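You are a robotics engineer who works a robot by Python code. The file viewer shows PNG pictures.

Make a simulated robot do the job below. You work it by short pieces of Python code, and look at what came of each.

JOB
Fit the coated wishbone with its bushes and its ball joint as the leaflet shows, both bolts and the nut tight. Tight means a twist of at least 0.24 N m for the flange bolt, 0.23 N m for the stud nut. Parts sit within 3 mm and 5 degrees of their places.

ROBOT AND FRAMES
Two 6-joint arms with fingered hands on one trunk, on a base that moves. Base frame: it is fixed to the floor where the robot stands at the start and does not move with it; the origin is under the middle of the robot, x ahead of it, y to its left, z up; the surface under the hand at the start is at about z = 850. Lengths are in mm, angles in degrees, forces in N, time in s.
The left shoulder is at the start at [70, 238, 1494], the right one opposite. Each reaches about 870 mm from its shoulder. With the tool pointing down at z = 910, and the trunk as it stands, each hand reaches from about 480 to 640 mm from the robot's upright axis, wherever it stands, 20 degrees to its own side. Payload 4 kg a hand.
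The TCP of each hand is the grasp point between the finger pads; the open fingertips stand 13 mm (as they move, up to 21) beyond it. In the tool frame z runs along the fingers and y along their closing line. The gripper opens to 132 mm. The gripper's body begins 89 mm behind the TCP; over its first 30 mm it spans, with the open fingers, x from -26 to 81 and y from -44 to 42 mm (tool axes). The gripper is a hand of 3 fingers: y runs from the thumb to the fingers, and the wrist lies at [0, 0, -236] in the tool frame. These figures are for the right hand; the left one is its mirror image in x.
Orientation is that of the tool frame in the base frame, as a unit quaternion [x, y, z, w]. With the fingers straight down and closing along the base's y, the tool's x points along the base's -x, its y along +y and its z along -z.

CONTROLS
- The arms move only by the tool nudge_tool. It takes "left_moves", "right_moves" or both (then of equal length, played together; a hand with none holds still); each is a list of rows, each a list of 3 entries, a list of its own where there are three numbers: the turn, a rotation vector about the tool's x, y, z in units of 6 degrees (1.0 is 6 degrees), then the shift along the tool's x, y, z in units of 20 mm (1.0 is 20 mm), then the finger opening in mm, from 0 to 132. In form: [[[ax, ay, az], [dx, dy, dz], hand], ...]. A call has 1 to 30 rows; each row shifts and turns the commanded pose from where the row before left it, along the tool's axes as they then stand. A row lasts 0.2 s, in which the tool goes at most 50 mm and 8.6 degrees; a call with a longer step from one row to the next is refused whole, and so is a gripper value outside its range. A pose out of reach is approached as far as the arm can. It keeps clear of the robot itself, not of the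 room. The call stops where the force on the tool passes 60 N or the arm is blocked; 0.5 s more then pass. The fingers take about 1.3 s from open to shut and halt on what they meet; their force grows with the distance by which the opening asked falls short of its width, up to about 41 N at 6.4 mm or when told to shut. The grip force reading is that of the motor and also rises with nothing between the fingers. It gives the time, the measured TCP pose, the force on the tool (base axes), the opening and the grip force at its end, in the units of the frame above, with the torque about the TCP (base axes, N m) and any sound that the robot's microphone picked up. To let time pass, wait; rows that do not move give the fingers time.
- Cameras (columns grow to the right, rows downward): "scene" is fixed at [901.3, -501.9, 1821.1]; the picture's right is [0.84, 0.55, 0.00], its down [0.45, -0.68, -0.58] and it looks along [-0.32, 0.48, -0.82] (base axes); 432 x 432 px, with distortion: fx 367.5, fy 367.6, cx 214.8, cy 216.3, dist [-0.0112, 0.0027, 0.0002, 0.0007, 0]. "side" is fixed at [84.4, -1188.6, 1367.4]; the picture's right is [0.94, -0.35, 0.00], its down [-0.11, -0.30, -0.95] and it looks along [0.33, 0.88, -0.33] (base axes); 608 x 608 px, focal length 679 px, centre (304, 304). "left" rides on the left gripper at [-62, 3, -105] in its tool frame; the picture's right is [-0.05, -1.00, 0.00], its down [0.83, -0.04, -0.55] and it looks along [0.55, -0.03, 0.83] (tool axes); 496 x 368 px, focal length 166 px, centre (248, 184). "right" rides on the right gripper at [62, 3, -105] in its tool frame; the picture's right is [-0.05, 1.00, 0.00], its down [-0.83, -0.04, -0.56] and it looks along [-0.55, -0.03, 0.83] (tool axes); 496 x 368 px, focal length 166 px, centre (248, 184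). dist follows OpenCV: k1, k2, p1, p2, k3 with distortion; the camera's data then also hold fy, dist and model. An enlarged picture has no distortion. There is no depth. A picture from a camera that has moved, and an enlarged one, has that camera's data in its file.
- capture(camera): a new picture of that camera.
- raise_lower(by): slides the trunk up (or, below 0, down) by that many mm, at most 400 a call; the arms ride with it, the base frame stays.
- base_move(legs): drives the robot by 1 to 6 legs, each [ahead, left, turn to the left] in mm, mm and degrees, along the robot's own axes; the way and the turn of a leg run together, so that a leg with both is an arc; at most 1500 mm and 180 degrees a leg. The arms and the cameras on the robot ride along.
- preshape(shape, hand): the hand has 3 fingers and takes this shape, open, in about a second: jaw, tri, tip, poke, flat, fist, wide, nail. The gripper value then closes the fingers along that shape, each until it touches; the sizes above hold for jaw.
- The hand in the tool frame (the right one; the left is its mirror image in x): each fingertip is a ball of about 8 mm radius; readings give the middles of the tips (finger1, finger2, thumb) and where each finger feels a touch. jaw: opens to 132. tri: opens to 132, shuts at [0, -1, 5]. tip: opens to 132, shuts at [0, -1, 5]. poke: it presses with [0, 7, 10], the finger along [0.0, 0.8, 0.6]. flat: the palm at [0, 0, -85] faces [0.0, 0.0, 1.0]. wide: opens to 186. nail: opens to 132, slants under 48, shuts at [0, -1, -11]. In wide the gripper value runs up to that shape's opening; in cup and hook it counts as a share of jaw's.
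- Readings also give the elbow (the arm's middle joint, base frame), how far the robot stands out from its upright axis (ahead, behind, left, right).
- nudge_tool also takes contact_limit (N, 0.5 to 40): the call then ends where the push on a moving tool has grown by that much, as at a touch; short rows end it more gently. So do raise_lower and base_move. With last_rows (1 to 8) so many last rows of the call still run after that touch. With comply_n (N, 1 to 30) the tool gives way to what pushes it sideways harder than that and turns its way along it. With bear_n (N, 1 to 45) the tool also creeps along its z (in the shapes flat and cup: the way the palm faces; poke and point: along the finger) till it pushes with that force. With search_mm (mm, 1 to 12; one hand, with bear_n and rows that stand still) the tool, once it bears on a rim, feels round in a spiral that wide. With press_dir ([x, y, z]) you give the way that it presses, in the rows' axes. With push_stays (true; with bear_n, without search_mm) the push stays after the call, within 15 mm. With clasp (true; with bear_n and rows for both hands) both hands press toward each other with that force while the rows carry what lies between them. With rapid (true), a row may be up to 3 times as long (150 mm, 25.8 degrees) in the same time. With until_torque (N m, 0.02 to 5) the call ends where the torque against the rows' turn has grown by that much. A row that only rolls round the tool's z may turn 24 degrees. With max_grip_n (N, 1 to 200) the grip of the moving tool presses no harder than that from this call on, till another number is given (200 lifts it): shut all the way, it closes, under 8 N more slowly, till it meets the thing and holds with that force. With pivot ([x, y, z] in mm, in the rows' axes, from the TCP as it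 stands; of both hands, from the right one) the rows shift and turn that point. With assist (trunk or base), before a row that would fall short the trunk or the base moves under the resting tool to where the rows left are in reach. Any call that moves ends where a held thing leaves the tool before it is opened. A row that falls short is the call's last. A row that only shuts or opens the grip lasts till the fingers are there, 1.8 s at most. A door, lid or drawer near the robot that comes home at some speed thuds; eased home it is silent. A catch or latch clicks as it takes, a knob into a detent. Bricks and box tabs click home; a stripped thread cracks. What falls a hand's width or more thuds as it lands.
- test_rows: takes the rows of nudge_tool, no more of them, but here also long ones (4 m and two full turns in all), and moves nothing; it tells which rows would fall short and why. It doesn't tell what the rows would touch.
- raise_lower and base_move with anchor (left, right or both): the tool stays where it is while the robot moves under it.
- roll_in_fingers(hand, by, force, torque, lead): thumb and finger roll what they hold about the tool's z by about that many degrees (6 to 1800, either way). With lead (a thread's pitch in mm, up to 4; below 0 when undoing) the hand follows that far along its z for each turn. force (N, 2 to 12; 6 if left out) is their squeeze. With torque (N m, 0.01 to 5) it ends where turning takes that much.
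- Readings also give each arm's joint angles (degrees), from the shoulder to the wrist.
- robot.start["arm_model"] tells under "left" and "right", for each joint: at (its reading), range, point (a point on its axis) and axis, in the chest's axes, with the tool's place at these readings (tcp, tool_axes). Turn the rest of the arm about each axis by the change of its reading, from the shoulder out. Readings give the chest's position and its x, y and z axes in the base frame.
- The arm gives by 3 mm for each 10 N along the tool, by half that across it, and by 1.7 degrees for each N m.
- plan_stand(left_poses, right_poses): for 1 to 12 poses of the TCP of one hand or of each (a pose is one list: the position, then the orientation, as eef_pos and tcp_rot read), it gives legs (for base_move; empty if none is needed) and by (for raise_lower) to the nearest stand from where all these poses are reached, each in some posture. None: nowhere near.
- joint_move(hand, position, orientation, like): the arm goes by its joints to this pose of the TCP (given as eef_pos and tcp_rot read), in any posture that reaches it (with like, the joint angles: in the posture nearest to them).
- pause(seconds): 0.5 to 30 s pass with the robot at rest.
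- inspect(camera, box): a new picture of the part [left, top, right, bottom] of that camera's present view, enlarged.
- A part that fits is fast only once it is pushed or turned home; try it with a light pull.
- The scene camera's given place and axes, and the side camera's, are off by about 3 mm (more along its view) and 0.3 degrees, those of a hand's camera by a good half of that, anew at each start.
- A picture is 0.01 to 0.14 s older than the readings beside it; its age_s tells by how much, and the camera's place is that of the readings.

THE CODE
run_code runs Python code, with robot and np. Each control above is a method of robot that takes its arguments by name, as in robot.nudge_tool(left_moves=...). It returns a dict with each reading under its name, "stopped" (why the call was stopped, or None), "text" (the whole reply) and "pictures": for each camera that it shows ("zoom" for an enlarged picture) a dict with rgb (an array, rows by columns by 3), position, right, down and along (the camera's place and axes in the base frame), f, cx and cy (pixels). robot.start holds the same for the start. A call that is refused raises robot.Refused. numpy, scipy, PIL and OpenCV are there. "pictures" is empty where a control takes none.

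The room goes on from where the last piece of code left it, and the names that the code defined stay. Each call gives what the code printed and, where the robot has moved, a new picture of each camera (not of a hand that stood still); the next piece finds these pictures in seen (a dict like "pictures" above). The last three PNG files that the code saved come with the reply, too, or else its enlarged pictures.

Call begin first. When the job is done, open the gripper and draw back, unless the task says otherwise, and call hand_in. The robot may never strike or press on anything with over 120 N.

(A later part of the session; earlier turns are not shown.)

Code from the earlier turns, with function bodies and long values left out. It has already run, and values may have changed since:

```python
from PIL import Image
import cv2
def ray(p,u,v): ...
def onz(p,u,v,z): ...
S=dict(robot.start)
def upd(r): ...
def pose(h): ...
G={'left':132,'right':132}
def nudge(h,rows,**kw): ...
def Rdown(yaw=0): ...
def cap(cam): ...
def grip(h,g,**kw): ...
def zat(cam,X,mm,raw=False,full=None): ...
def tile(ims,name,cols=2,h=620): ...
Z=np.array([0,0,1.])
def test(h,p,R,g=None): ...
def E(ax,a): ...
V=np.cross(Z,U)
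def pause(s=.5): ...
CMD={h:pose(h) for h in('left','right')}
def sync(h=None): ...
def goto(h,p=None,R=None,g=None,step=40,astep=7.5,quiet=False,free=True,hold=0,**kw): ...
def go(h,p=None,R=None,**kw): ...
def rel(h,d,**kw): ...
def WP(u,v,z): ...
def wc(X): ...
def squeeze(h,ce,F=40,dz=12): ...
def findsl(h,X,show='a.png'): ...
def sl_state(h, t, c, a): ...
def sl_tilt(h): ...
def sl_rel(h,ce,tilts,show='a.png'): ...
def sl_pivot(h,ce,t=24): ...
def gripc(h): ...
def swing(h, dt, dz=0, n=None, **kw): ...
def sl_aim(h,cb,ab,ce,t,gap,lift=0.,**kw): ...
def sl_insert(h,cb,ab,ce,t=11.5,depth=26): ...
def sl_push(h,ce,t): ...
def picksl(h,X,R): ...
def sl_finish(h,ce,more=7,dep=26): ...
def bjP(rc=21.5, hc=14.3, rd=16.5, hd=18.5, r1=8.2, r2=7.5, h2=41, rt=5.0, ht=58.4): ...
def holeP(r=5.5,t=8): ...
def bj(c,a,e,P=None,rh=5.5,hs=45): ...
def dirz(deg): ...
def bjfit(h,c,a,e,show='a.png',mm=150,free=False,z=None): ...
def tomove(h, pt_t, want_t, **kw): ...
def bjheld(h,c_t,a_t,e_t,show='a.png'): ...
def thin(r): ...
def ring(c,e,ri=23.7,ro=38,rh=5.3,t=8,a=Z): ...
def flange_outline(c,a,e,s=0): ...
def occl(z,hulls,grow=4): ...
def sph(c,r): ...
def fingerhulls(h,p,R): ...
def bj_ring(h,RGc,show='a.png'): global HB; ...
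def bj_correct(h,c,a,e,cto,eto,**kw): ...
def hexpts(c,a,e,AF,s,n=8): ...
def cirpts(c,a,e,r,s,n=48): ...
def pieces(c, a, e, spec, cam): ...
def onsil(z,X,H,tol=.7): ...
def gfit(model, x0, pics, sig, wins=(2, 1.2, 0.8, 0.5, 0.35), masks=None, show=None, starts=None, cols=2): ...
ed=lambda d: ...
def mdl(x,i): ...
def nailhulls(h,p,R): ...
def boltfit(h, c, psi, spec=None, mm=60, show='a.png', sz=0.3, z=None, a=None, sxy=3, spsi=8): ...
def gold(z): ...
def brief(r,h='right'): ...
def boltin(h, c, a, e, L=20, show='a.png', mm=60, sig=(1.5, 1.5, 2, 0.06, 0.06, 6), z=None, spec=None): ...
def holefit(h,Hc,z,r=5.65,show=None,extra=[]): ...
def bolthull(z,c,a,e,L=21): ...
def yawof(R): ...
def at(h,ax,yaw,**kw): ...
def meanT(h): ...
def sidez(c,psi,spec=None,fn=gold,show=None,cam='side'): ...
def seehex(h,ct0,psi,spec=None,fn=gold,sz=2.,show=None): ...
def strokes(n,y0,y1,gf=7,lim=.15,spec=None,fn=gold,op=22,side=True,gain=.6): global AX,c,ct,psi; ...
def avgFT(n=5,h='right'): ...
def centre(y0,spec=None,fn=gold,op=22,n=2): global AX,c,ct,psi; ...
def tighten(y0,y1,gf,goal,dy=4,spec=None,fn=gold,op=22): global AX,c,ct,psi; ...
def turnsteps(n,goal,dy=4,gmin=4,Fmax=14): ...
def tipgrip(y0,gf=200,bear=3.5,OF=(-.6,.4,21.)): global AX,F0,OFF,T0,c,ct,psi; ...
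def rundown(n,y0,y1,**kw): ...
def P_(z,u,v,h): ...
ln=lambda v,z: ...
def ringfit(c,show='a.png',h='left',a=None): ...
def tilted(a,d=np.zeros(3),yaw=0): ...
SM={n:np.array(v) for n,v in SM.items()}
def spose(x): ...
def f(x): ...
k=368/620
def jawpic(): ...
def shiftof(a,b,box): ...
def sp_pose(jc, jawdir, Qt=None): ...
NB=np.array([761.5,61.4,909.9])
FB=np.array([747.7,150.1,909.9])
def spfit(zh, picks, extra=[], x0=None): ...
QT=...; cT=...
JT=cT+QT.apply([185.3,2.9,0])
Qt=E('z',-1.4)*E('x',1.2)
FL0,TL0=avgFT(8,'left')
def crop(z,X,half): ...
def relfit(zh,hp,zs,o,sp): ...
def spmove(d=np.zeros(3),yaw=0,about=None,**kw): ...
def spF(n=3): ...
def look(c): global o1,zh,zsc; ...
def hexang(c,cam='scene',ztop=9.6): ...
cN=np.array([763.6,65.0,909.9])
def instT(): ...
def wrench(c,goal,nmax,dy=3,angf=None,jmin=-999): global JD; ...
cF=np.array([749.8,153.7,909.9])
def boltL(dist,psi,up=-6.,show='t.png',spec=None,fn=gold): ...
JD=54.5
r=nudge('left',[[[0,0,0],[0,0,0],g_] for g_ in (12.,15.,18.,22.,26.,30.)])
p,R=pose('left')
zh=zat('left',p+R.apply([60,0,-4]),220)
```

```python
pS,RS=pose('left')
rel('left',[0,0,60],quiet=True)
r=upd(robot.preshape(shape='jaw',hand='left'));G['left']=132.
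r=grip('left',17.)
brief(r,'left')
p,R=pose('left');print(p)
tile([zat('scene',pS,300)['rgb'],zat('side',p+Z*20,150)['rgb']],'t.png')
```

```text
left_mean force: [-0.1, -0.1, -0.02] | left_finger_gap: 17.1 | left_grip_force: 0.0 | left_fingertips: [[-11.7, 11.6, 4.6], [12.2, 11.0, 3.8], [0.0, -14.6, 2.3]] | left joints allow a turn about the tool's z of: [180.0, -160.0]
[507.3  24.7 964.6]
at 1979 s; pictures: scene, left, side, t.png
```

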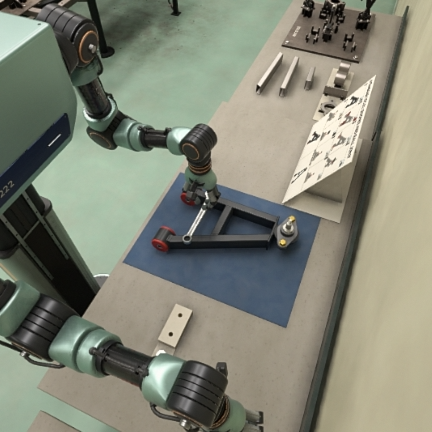

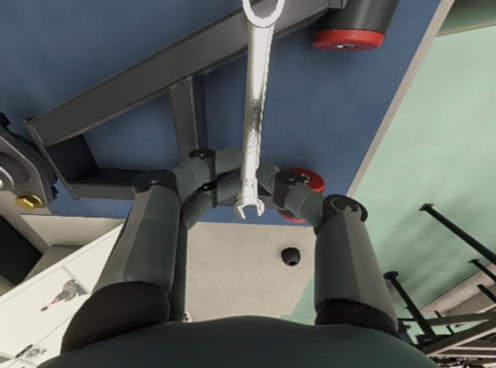

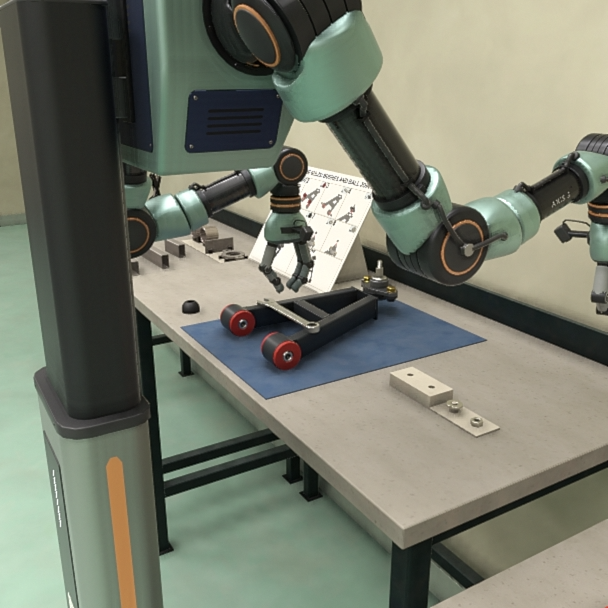

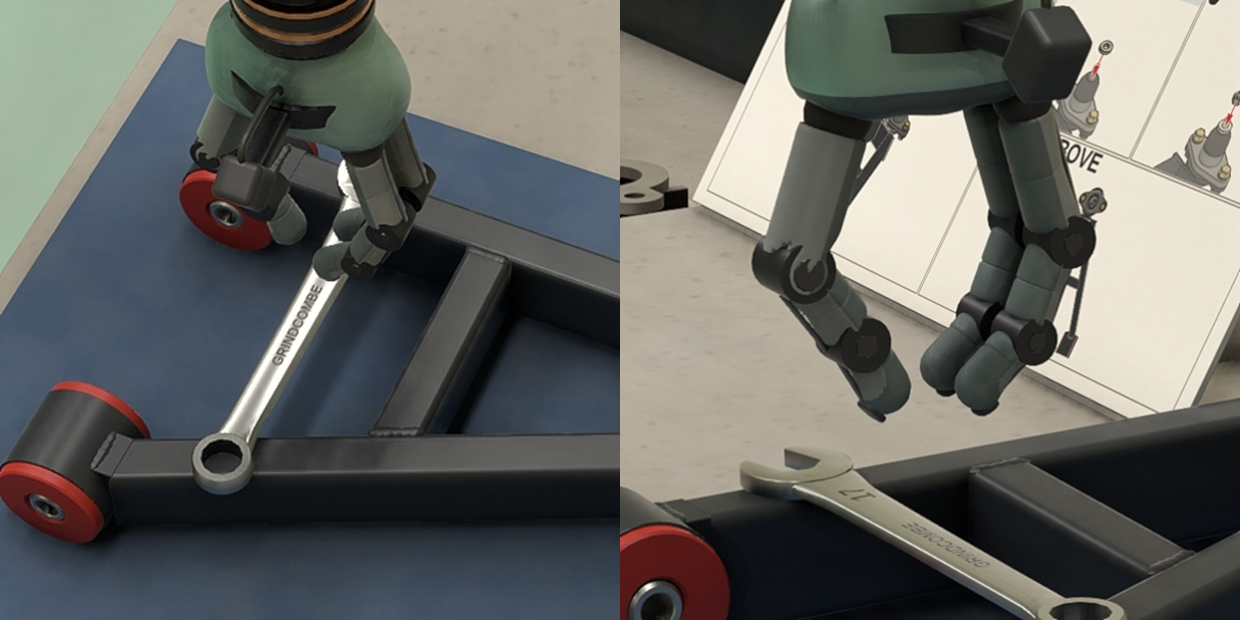

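```python
r=upd(robot.preshape(shape='nail',hand='left'));G['left']=132.
r=grip('left',30.)
print(NB,FB,wc(NB),wc(FB),JD)
print('flats',hexang(cN),hexang(cF))
for B,ms in((FB,(10,-5,-25)),(NB,(55,35))):
    for m in ms:
        p,R=sp_pose(np.r_[B[:2],919.9],m,Qt);print(m,wc(p).round(0),test('left',p,R))
        p,R=sp_pose(np.r_[B[:2],919.9]-ed(m)*27,m,Qt);print(m,wc(p).round(0),test('left',p,R))
```

```text
[761.5  61.4 909.9] [747.7 150.1 909.9] [335.27  15.42  27.9 ] [337.08 105.16  27.9 ] 54.5
flats (np.float64(23.92497266625459), array([763.2 ,  65.27])) (np.float64(35.013977885976445), array([748.69, 154.42]))
10 [257. 122.  27.] (True, 'every row is in reach')
10 [230. 122.  27.] (True, 'every row is in reach')
-5 [264. 142.  27.] (True, 'every row is in reach')
-5 [238. 149.  27.] (True, 'every row is in reach')
-25 [281. 165.  27.] (True, 'every row is in reach')
-25 [259. 180.  27.] (True, 'every row is in reach')
55 [267. -30.  27.] (True, 'every row is in reach')
55 [248. -49.  27.] (True, 'every row is in reach')
35 [255.  -3.  27.] (True, 'every row is in reach')
35 [231. -15.  27.] (True, 'every row is in reach')
at 1982 s; pictures: scene, left, side, 3690_zoom.png, 3692_zoom.png
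```

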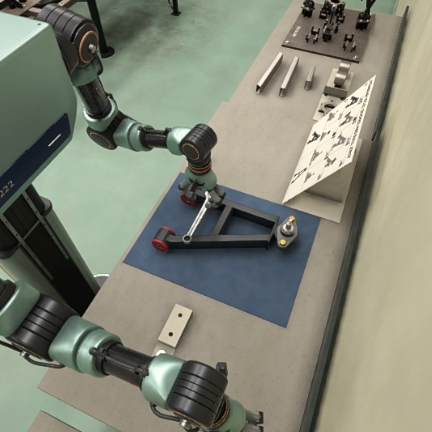

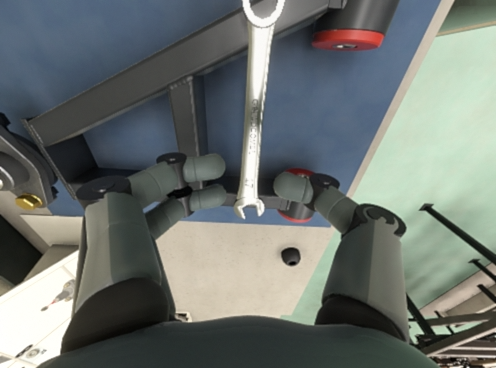

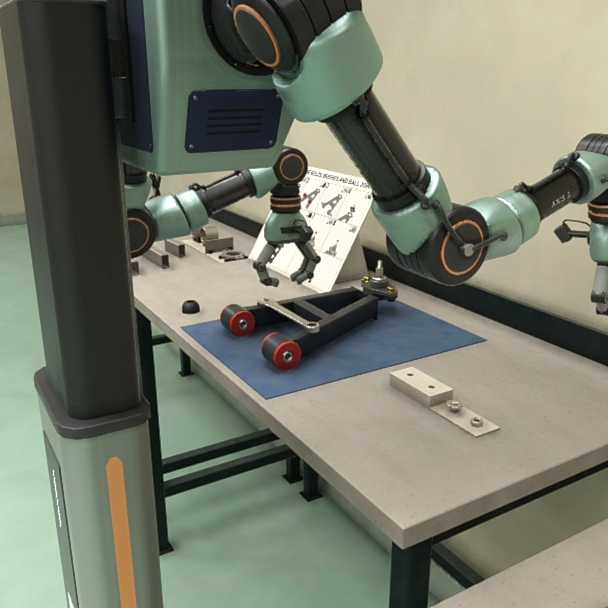

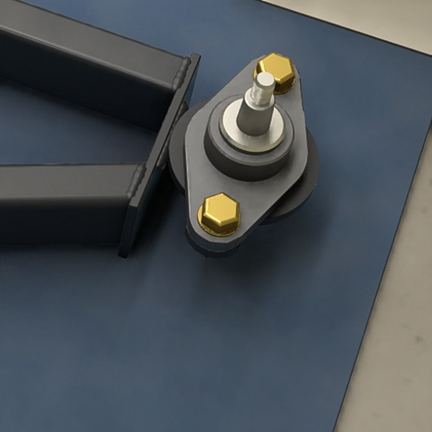

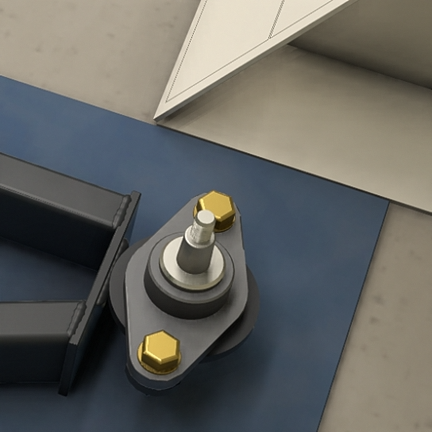

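```python
X=WP(340,215,940)
za=zat('scene',X,340);zb=zat('side',X,340)
a=cv2.resize(za['rgb'].astype(np.uint8),(800,800),interpolation=cv2.INTER_CUBIC);b=cv2.resize(zb['rgb'].astype(np.uint8),(800,800),interpolation=cv2.INTER_CUBIC)
Image.fromarray(np.hstack([a,b])).save('a.png');print(za['rgb'].shape,zb['rgb'].shape,k)
```

```text
(432, 432, 3) (608, 608, 3) 0.5935483870967742
at 1982 s; pictures: a.png
```

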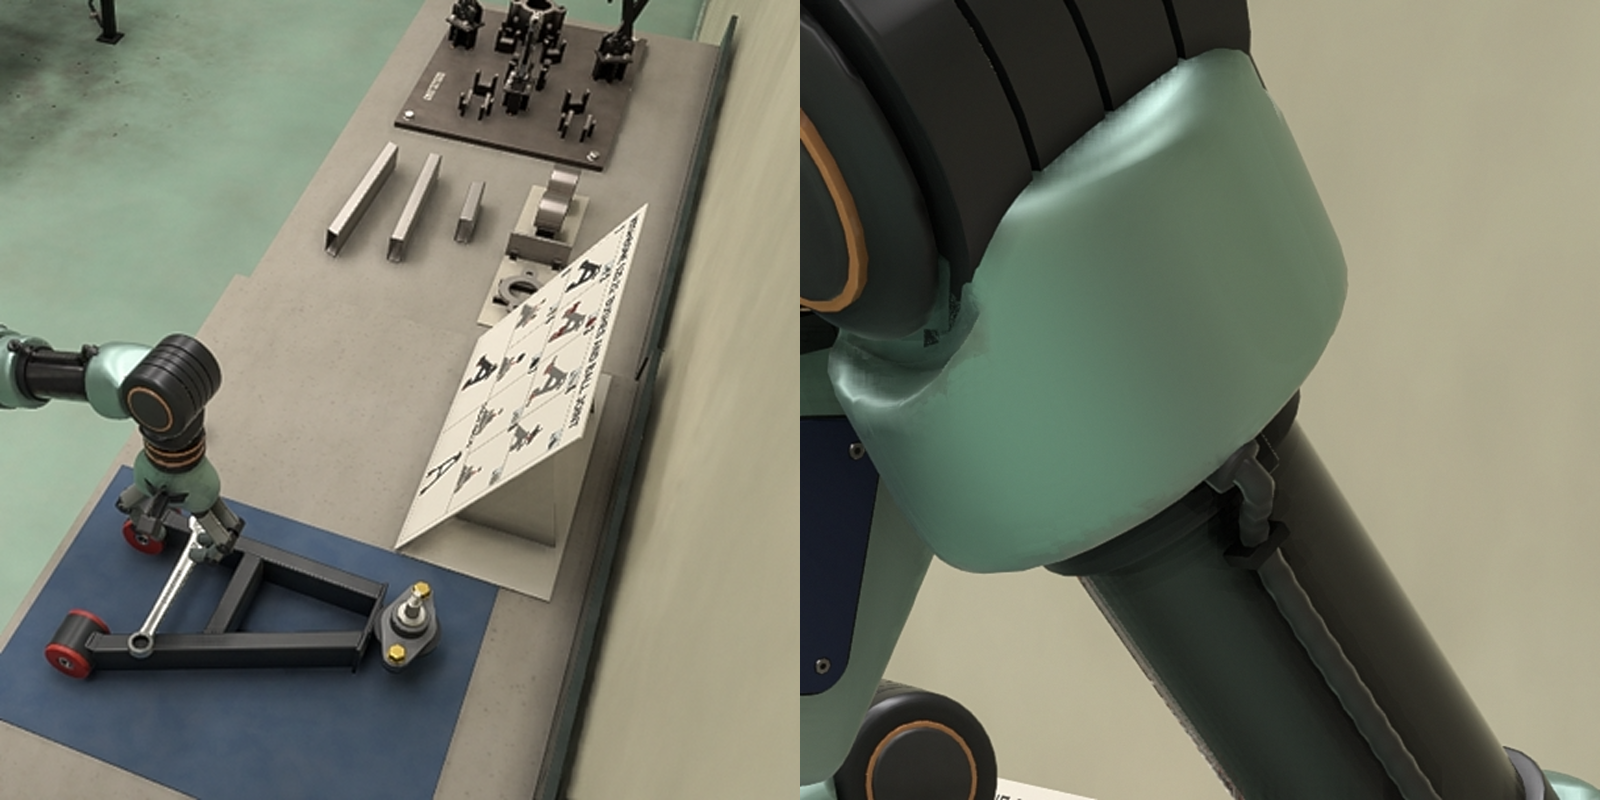

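```python
q=432/800
c0=onz(za,396*q,548*q,853);c1=onz(za,551*q,600*q,853);print(wc(c0),wc(c1))
n=np.cross(c1-c0,Z);n/=np.linalg.norm(n)
o,d=ray(za,583*q,438*q);top=o+d*((c0-o)@n)/(d@n);print('top',wc(top),top)
c2=onz(za,474*q,340*q,853);print('left bottom',wc(c2))
def clr(p,R):
    out=[]
    e=top-c0;L=np.linalg.norm(e);e/=L;w=-n if n@V<0 else n
    for pt,rad in [((0,-50,-55),13),((12,52,-55),13),((-12,52,-55),13),((0,-35,-22),11),((12,35,-22),11),((-12,35,-22),11),((0,25,-110),30),((0,-25,-110),30),((0,0,-236),50),((-62,3,-105),25)]:
        X=p+R.apply(pt);a=np.clip((X-c0)@e,0,L);b=np.clip((X-c0)@w,0,400);out.append(np.linalg.norm(X-c0-a*e-b*w)-rad)
    return np.round(out)
for m in (7,-10,-25,-30):
    for back in (0,27):
        p,R=sp_pose(np.r_[FB[:2],919.9]-ed(m)*back,m,Qt);print(m,back,clr(p,R))
```

```text
[289.54 203.88 -29.  ] [482.18 201.85 -29.  ]
top [441.38 202.28 229.93] [ 833.55  263.85 1111.93]
left bottom [280.96 615.84 -29.  ]
7 0 [ 61. 144. 150.  61. 121. 126. 124.  85. 138. 145.]
7 27 [ 83. 157. 165.  79. 134. 141. 142. 106. 159. 166.]
-10 0 [ 38. 126. 129.  37. 102. 103. 106.  65. 122. 120.]
-10 27 [ 58. 136. 141.  53. 110. 115. 121.  83. 141. 141.]
-25 0 [ 16. 109. 108.  17.  84.  81.  89.  46. 106.  98.]
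-25 27 [ 35. 115. 119.  31.  88.  91. 101.  62. 122. 117.]
-30 0 [  9. 102. 101.  11.  77.  74.  83.  39. 100.  90.]
-30 27 [ 27. 108. 112.  23.  81.  84.  95.  55. 115. 108.]
at 1982 s; pictures: none, as the robot has not moved
```

```python
sync('left')
go('left',np.r_[pS[:2],896.],Rdown(-80),contact_limit=3,step=10)
p,R=pose('left')
zh=zat('left',p+R.apply([60,0,-12]),200);zf=cap('left')
Image.fromarray(cv2.resize(zh['rgb'].astype(np.uint8),None,fx=620/368*1.5,fy=620/368*1.5,interpolation=cv2.INTER_CUBIC)).save('a.png')
zsc=zat('scene',p,260);Image.fromarray(cv2.resize(zsc['rgb'].astype(np.uint8),(864,864),interpolation=cv2.INTER_CUBIC)).save('b.png')
```

```text
left t 1985.6 p [504.7  23.  895.6] z [ 0.  0. -1.] y [0.99 0.17 0.  ] F [0.6, -0.5, -0.5] T [0.02, 0.03, -0.02] gap 31.1 gf 0.2 stop None
   err [-1.1  0.2 -0.4] 0.34
at 1986 s; pictures: scene, left, side, a.png, b.png
```

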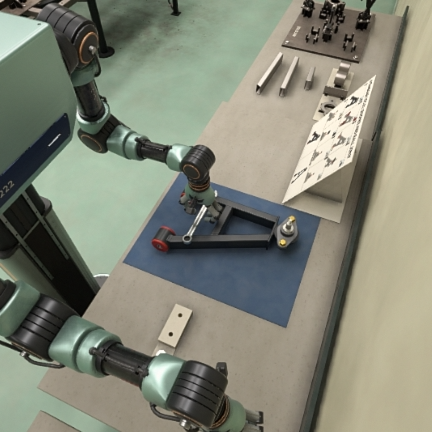

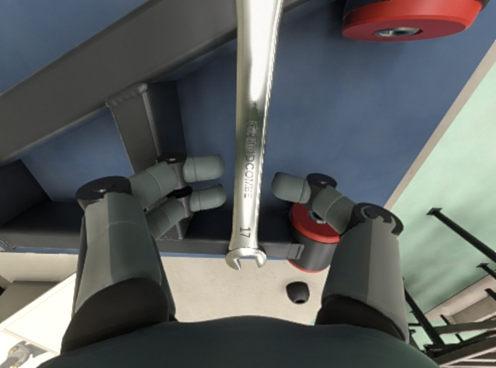

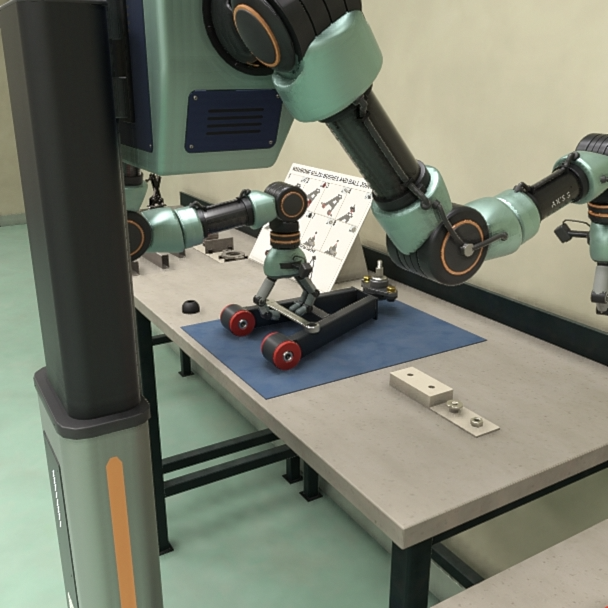

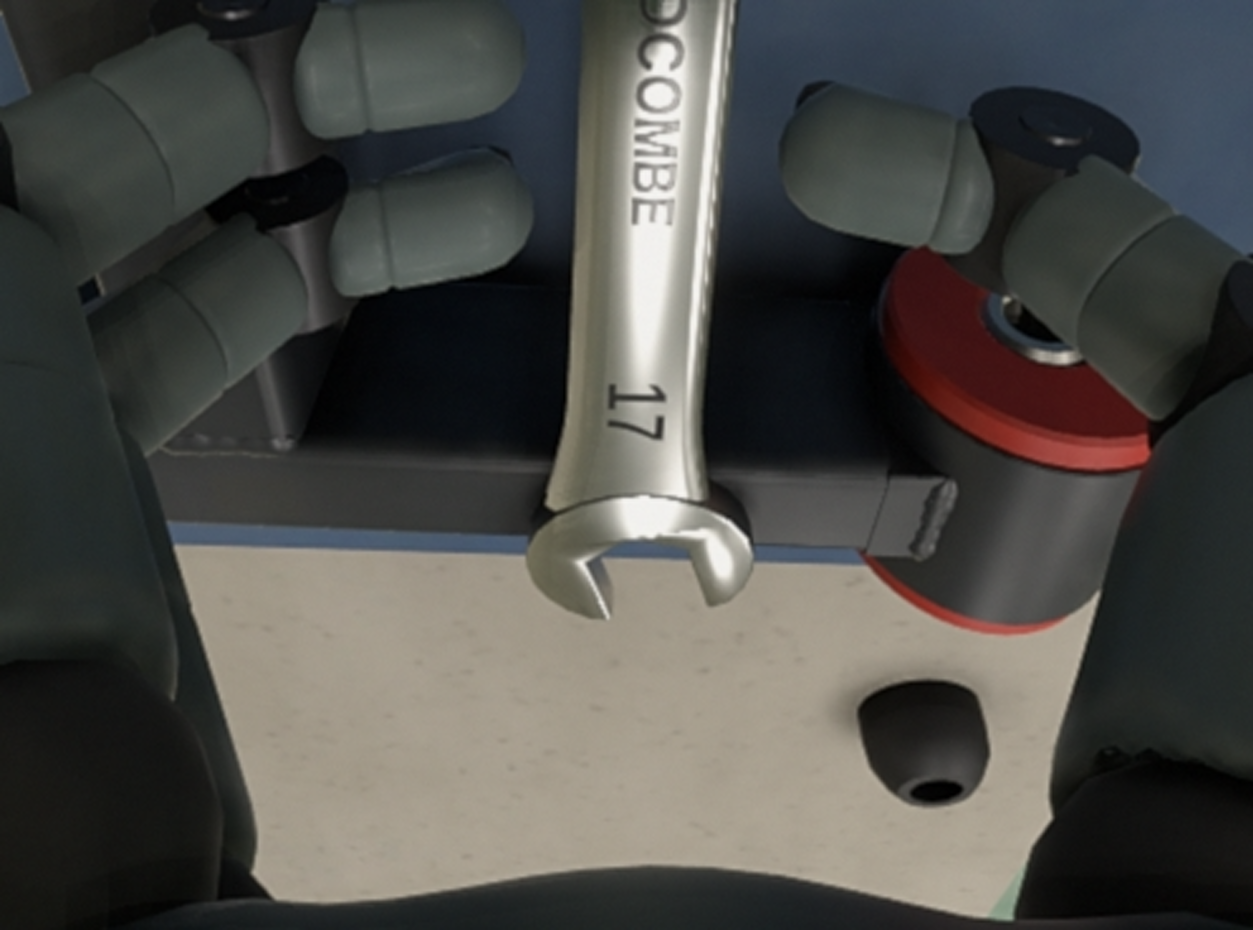

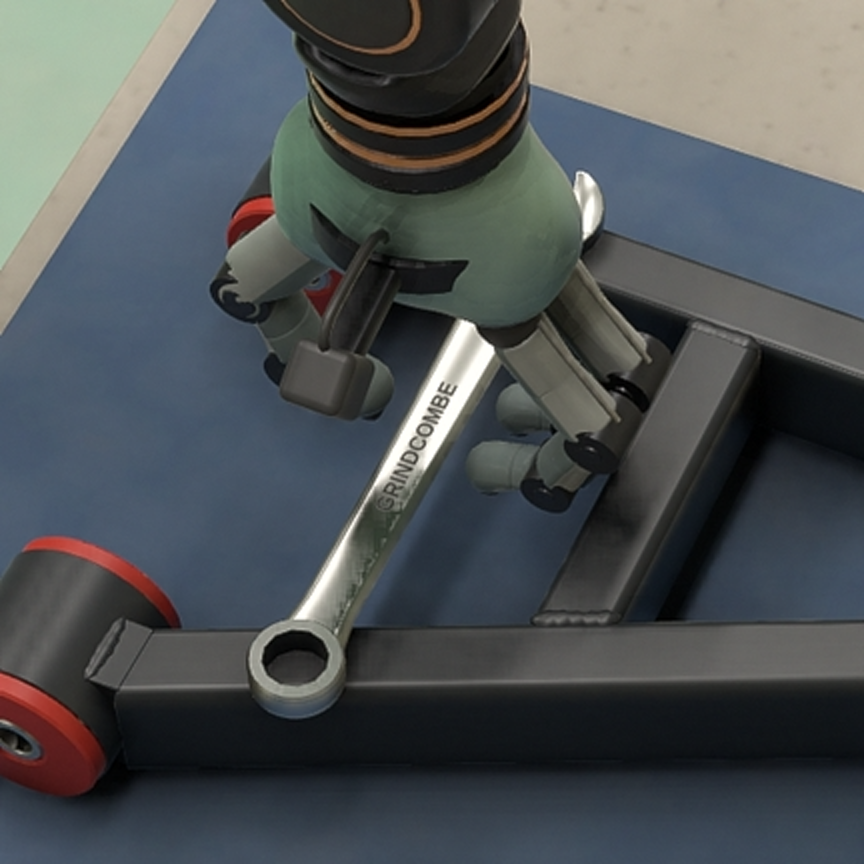

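```python
pk=[(n,u/1.5,v/1.5) for n,u,v in [('Ltip',608,618),('Rtip',711,605),('Lin',587,562),('Rin',694,541),('apex',637,539)]]
c_,Q_=spfit(zh,pk,extra=[(zsc,.5,[('ring',296,658),('Ltip',581,172)])])
print(c_,c_+Q_.apply([101.5,0,0]),c_+Q_.apply([185.3,2.9,0]))
```

```text
roll,pitch,yaw [-1.2 -0.3 -0.1] [-0.9  0.5 -0.1  3.2  3.7 -0.3] res 1.9
[-100.6    -0.85  -12.06] [  0.9   -0.98 -11.56] [ 84.7   -3.98 -11.08]
at 1986 s; pictures: none, as the robot has not moved
```

```python
sync('left')
r=grip('left',0.,max_grip_n=4);brief(r,'left')
TT=[];FT=[]
for i in range(3):
    pause();TT.append(S['left_touch']);FT.append(S['left_fingertips'])
print(np.mean(TT,0).round(1),np.mean(FT,0).round(1),S['left_mean force'],S['left_finger_gap'],pose('left')[0])
```

```text
left_mean force: [0.32, 0.08, -0.01] | left_finger_gap: 14.6 | left_grip_force: 4.4 | left_fingertips: [[-11.5, 14.2, -11.5], [12.3, 14.0, -11.3], [0.0, -17.6, -12.4]] | left_touch: [[-11.1, 7.0, -11.5], [12.1, 6.9, -10.9], [0.8, -11.1, -11.9]] | left joints allow a turn about the tool's z of: [170.0, -160.0]
[[-10.9   6.9 -10.2]
 [ 12.    7.  -11.3]
 [  0.4 -10.9 -12.2]] [[-12.9  13.8  -9.4]
 [ 12.3  14.  -11.3]
 [  0.  -17.6 -12.4]] [0.15, -0.17, 0.62] 13.4 [505.1  22.8 895.9]
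at 1988 s; pictures: scene, left, side
```

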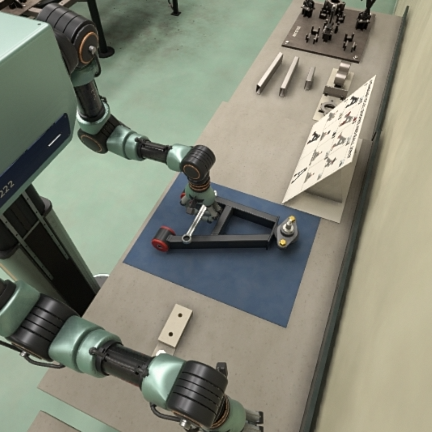

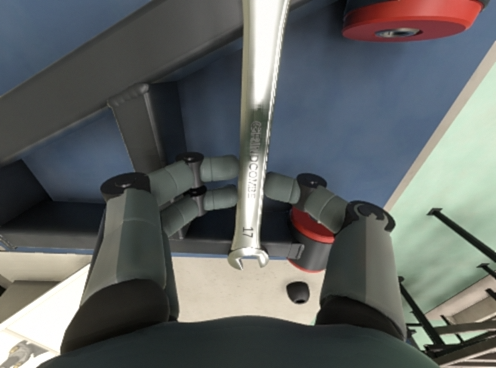

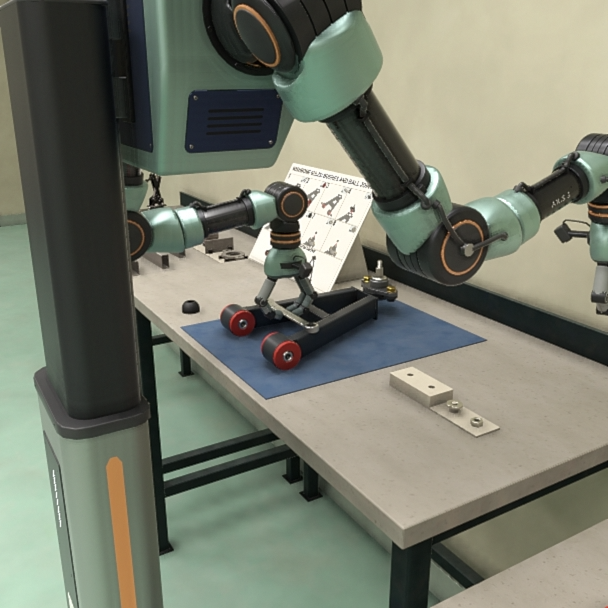

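```python
print(np.array(FT)[:,0],np.array(TT)[:,0])
for i in range(3):
    pause();print(S['left_fingertips'],S['left_touch'],S['left_finger_gap'],S['left_mean force'])
```

```text
[[-12.9  13.8  -9.4]
 [-12.9  13.8  -9.4]
 [-12.9  13.8  -9.4]] [[-11.    6.6 -10.3]
 [-10.7   6.4 -10.5]
 [-11.    7.7  -9.7]]
[[-12.9, 13.8, -9.4], [12.3, 14.0, -11.3], [0.0, -17.6, -12.4]] [[-10.7, 6.8, -10.7], [12.2, 6.5, -11.4], [0.4, -10.8, -12.0]] 13.4 [0.16, -0.08, 0.33]
[[-12.9, 13.8, -9.4], [12.3, 14.0, -11.3], [0.0, -17.6, -12.4]] [[-10.8, 6.9, -10.2], [11.2, 6.8, -10.8], [-0.2, -11.0, -11.9]] 13.4 [0.34, 0.16, 0.33]
[[-12.9, 13.8, -9.4], [12.3, 14.0, -11.3], [0.0, -17.6, -12.4]] [[-11.5, 6.6, -10.6], [10.7, 7.2, -10.9], [0.1, -11.1, -11.8]] 13.4 [0.18, -0.12, 0.23]
at 1990 s; pictures: scene, side
```

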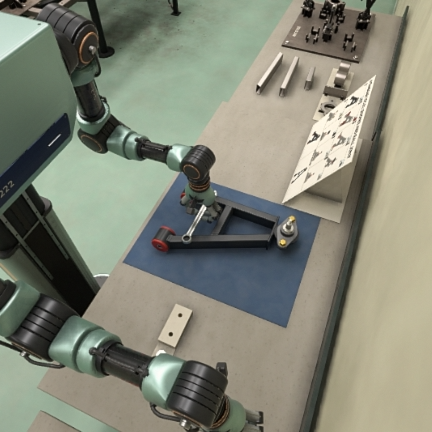

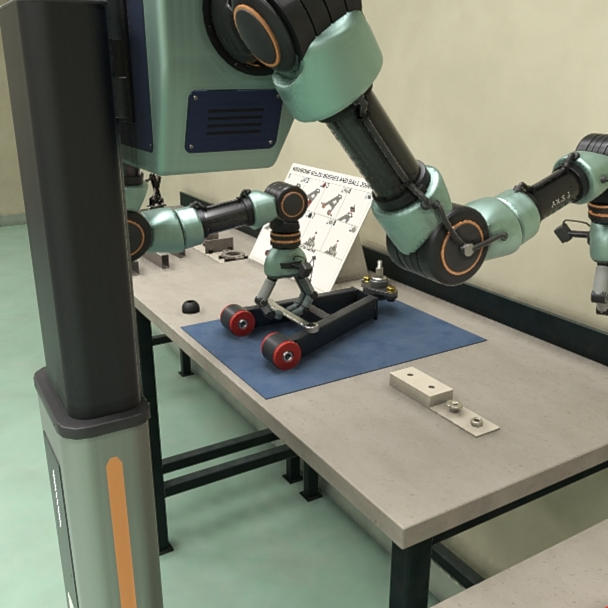

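```python
def touches(n=4):
    TT=[]
    for i in range(n):
        pause()
        if len(S.get('left_touch') or [])==3 and all(t is not None for t in S['left_touch']): TT.append(S['left_touch'])
        else: print(S.get('left_touch'))
    print('touch',np.mean(TT,0).round(1).tolist(),'tips',S['left_fingertips'],'F',S['left_mean force'],'gap',S['left_finger_gap'],pose('left')[0])
grip('left',24.)
goto('left',CMD['left'][0]-Z*1.3,quiet=True,free=False)
r=grip('left',0.,max_grip_n=4);brief(r,'left');touches(5)
```

```text
left_mean force: [-0.14, -0.2, 0.06] | left_finger_gap: 14.8 | left_grip_force: 4.3 | left_fingertips: [[-11.5, 14.4, -11.1], [11.3, 14.7, -10.6], [0.5, -17.0, -11.7]] | left_touch: [[-10.7, 8.1, -11.8], [12.1, 7.4, -10.6], [0.3, -10.0, -12.0]] | left joints allow a turn about the tool's z of: [170.0, -160.0]
touch [[-11.3, 8.1, -11.2], [11.8, 7.9, -11.0], [0.1, -9.9, -12.0]] tips [[-11.5, 14.4, -11.1], [11.3, 14.7, -10.6], [0.5, -17.0, -11.7]] F [0.15, -0.21, -0.35] gap 14.2 [504.6  22.9 895.2]
at 1995 s; pictures: scene, side
```

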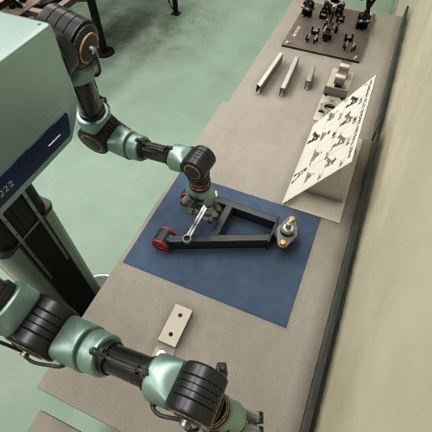

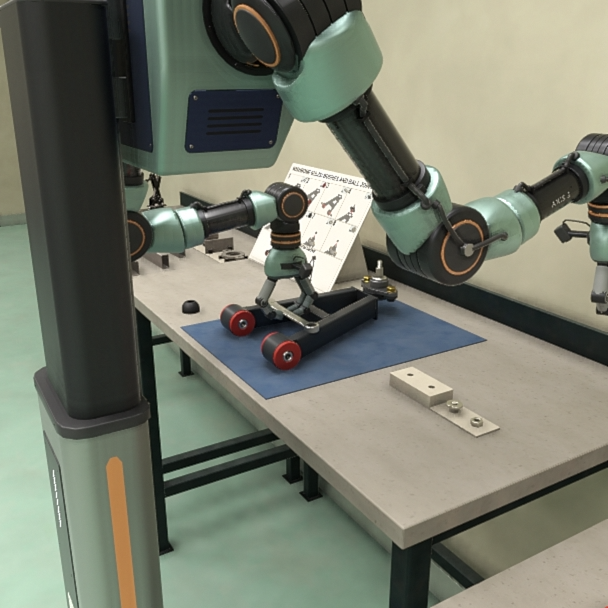

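```python
grip('left',24.)
goto('left',CMD['left'][0]-Z*1.1,quiet=True,free=False)
r=grip('left',0.,max_grip_n=4);brief(r,'left');touches(5)
```

```text
left_mean force: [-0.05, 0.04, 0.1] | left_finger_gap: 15.0 | left_grip_force: 3.8 | left_fingertips: [[-12.1, 14.7, -10.3], [11.9, 13.8, -11.2], [-0.2, -17.1, -12.4]] | left_touch: [[-10.9, 8.0, -13.8], [12.2, 7.3, -12.8], [-0.5, -9.5, -13.2]] | left joints allow a turn about the tool's z of: [170.0, -160.0]
touch [[-10.7, 8.0, -14.3], [11.8, 8.1, -13.3], [-0.1, -9.0, -13.1]] tips [[-12.1, 14.7, -10.3], [11.8, 15.2, -10.9], [-0.2, -17.1, -12.4]] F [0.15, 0.25, 0.35] gap 14.4 [505.7  22.2 891.9]
at 2001 s; pictures: scene, side
```

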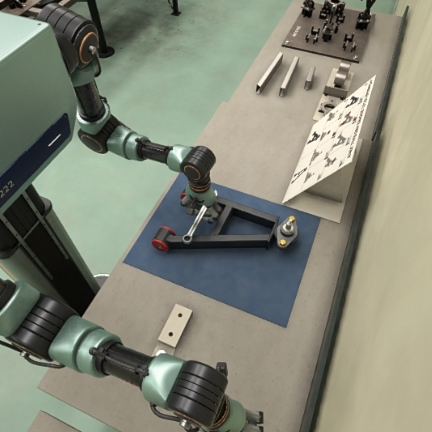

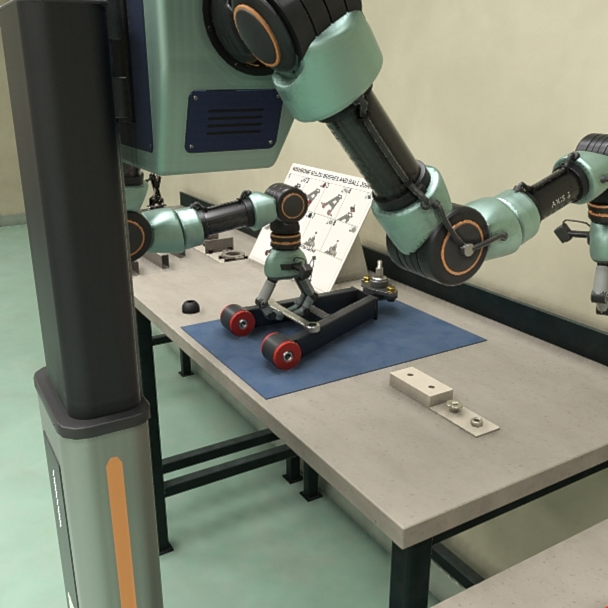

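```python
grip('left',24.)
for i in range(3):
    dz=894.8-pose('left')[0][2]
    if abs(dz)<.6: break
    goto('left',CMD['left'][0]+Z*dz,quiet=True,free=False);print(pose('left')[0],CMD['left'][0])
r=grip('left',0.,max_grip_n=4);touches(4)
```

```text
[504.3  22.2 895.3] [504.7  23.  895.7]
touch [[-10.8, 8.0, -10.7], [11.6, 8.0, -10.8], [-0.2, -10.3, -12.0]] tips [[-12.1, 15.2, -11.2], [12.5, 15.4, -10.5], [-0.4, -17.1, -12.0]] F [-0.07, -0.31, 0.16] gap 15.1 [504.   22.7 896. ]
at 2005 s; pictures: scene, side
```

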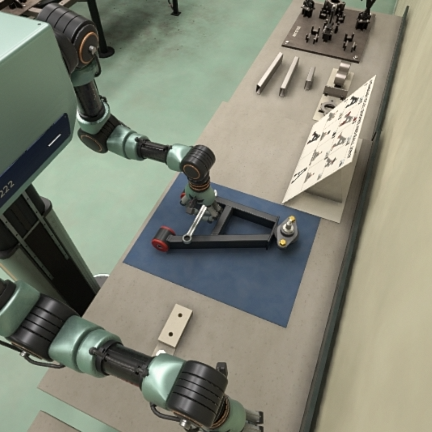

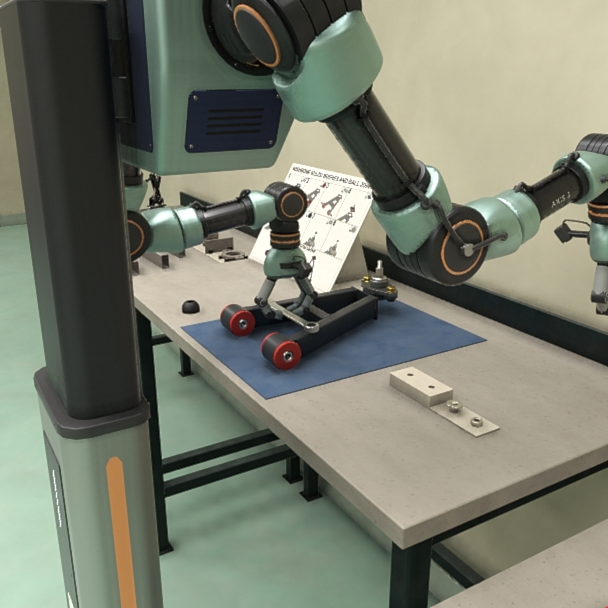

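```python
grip('left',24.)
goto('left',CMD['left'][0]-Z*1.0,quiet=True,free=False)
r=grip('left',0.,max_grip_n=4);touches(4)
```

```text
touch [[-12.0, 8.4, -11.4], [12.2, 7.8, -11.2], [0.0, -9.8, -11.7]] tips [[-12.0, 14.8, -10.4], [11.9, 14.8, -10.4], [0.0, -17.2, -12.1]] F [-0.2, 0.41, 0.46] gap 15.4 [503.6  23.2 894.8]
at 2010 s; pictures: scene, side
```

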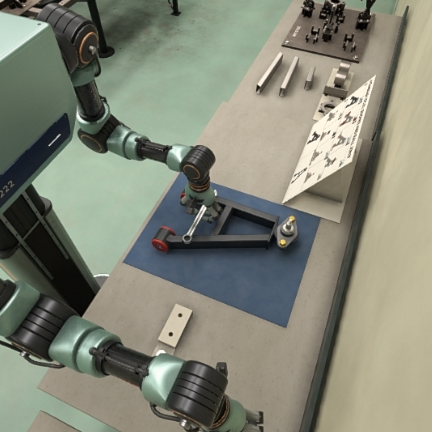

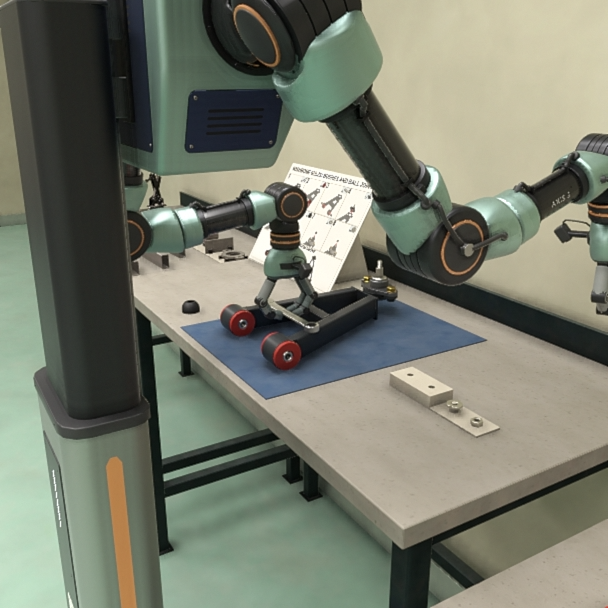

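```python
PARK=CMD['left']
r=grip('left',0.,max_grip_n=10);tG=S['clock']
r=goto('left',CMD['left'][0]+Z*45,step=12,quiet=True);brief(r,'left')
p,R=pose('left')
zh=zat('left',p+R.apply([60,0,-12]),200)
Image.fromarray(cv2.resize(zh['rgb'].astype(np.uint8),None,fx=620/368*1.5,fy=620/368*1.5,interpolation=cv2.INTER_CUBIC)).save('a.png')
zsc=zat('scene',p,260);zsd=zat('side',p,260)
Image.fromarray(np.hstack([cv2.resize(z_['rgb'].astype(np.uint8),(864,864),interpolation=cv2.INTER_CUBIC) for z_ in (zsc,zsd)])).save('b.png')
```

```text
left_finger_gap: 13.8 | left_grip_force: 10.0 | left_fingertips: [[-12.0, 13.2, -10.9], [12.3, 14.1, -11.3], [-0.2, -15.3, -10.9]] | left_touch: [[-12.7, 7.9, -10.7], [12.8, 7.5, -10.8], [-0.1, -9.1, -12.2]] | left joints allow a turn about the tool's z of: [170.0, -160.0]
at 2012 s; pictures: scene, left, side, a.png, b.png
```

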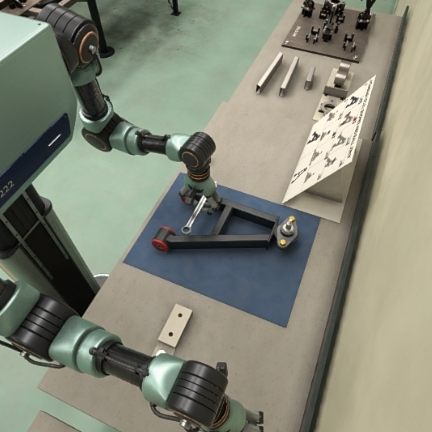

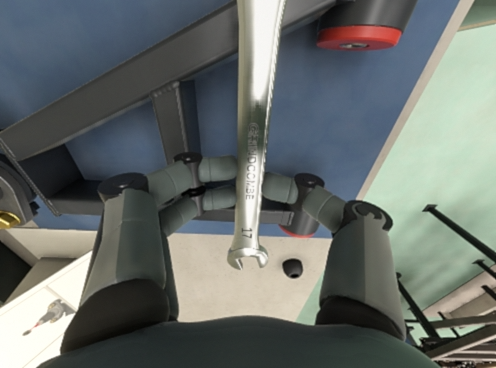

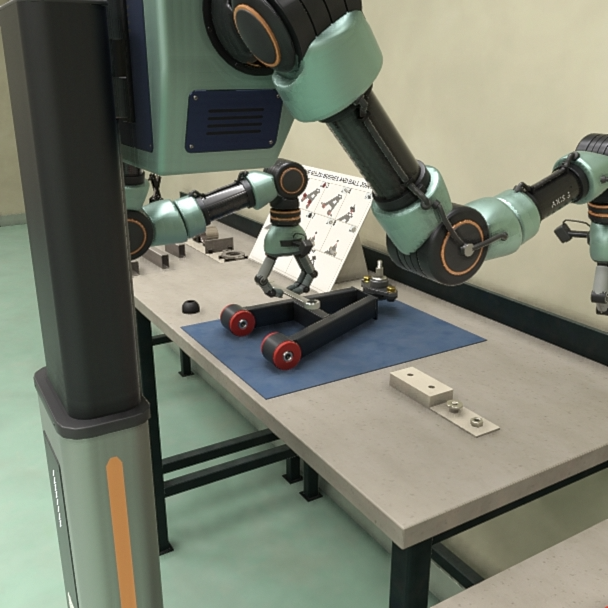

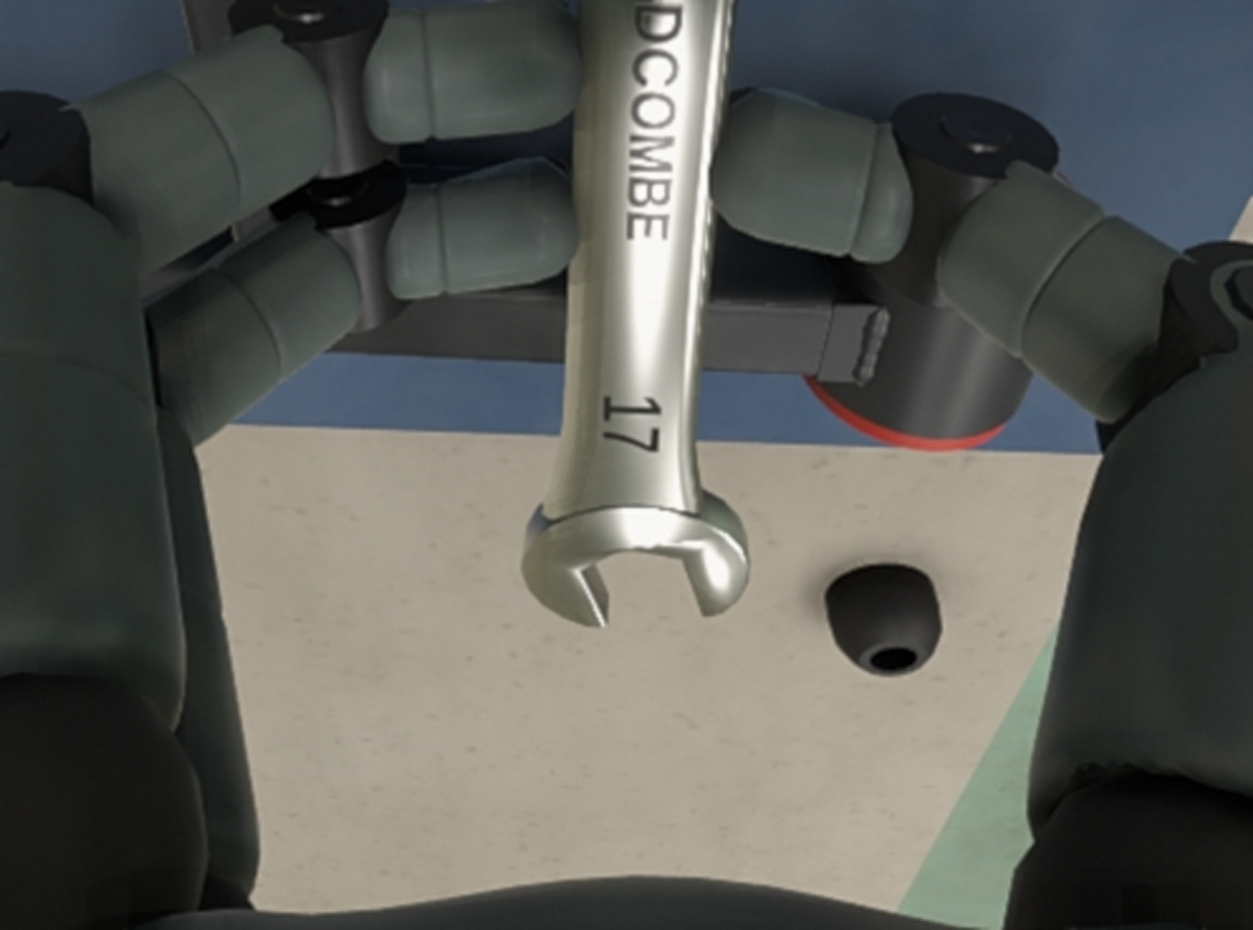

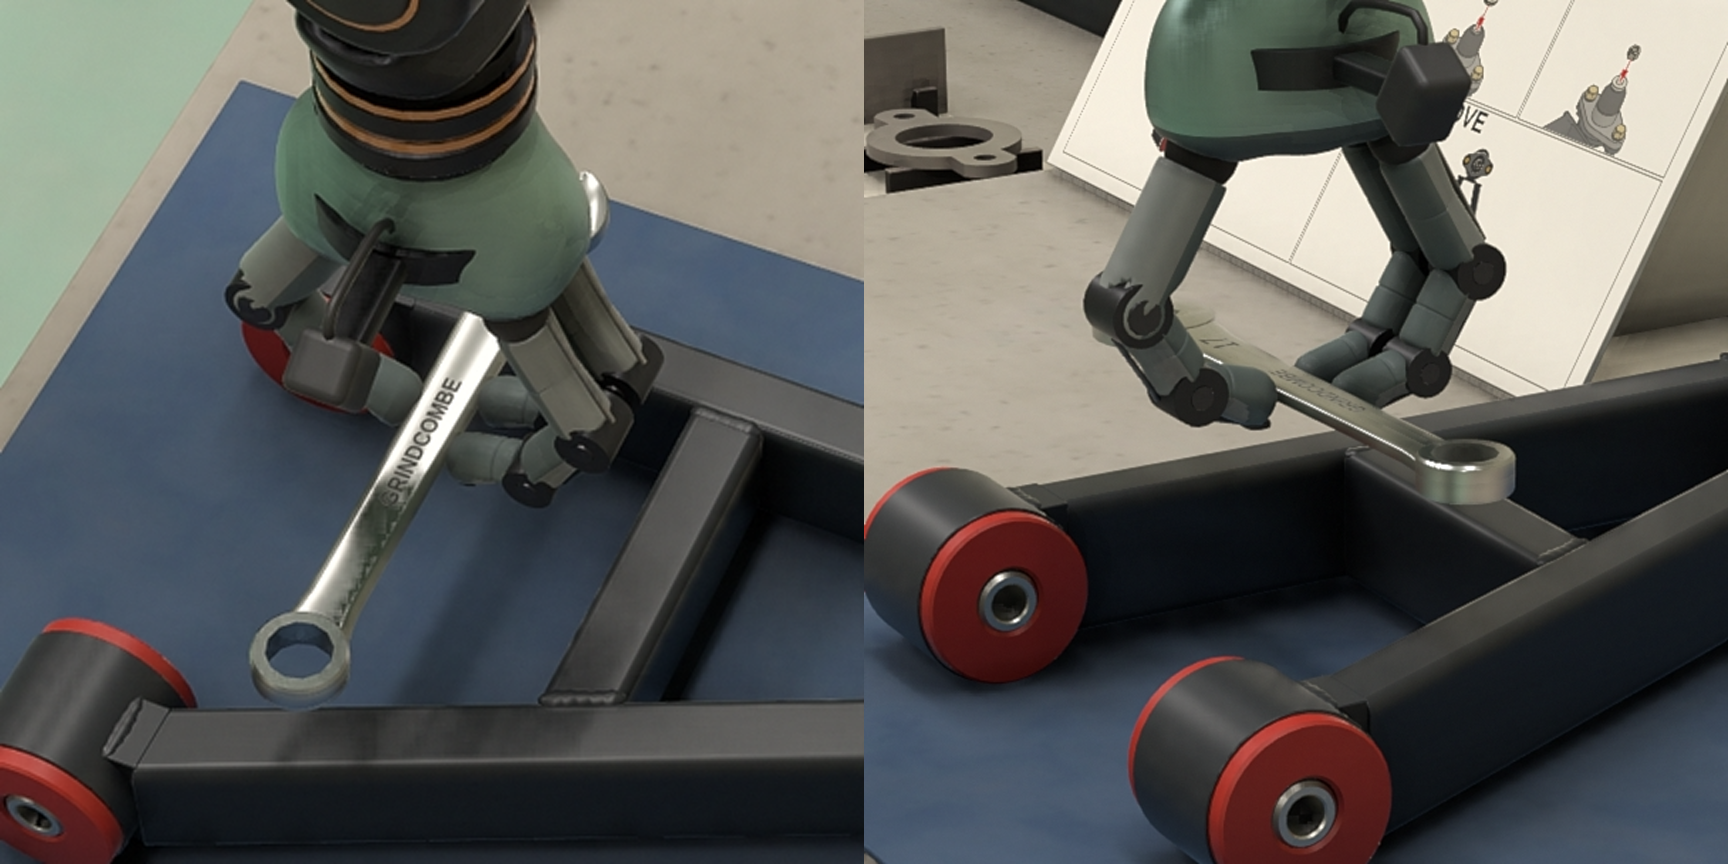

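```python
pk=[(n,u/1.5,v/1.5) for n,u,v in [('Ltip',602,627),('Rtip',707,616),('Lin',581,571),('Rin',688,552),('apex',632,549)]]
cT,QT=spfit(zh,pk,extra=[(zsc,.5,[('ring',299,650),('Ltip',586,173)]),(zsd,608/864,[('ring',603,455)])])
JT=cT+QT.apply([185.3,2.9,0]);Qt=QT*E('x',180);print(cT,JT,Qt.as_euler('xyz',degrees=True))
```

```text
roll,pitch,yaw [-0.4 -0.9 -0.5] [-2.  -0.2 -0.4  2.3  2.8 -0.5  0.   0.6  1.6] res 2.0
[-99.53  -0.95 -13.41] [ 85.72  -5.33 -10.55] [-0.37 -0.88 -0.46]
at 2012 s; pictures: none, as the robot has not moved
```

```python
JT=JT+np.array([0,0,-.5])
JD=7.
p,R=sp_pose(FB+Z*10-ed(JD)*28,JD,Qt)
go('left',p+Z*25,R,quiet=True)
r=go('left',p,R,quiet=True,contact_limit=2.5,step=10);brief(r,'left')
r_,a_=boltL(28,37);look(FB)
print(S['clock']-tG)
```

```text
left_finger_gap: 13.6 | left_grip_force: 9.5 | left_fingertips: [[-12.0, 13.2, -10.9], [12.3, 14.1, -11.3], [-0.2, -15.3, -10.9]] | left_touch: [[-11.5, 8.1, -10.9], [10.8, 7.7, -11.3], [0.7, -9.4, -12.2]] | left joints allow a turn about the tool's z of: [60.0, -280.0]
bolt ahead,left [22.7  2.4] flat 37.8 score 0.63 [(0.08, 51)]
6.2999999999999545
at 2017 s; pictures: scene, left, side, t.png, a.png
```

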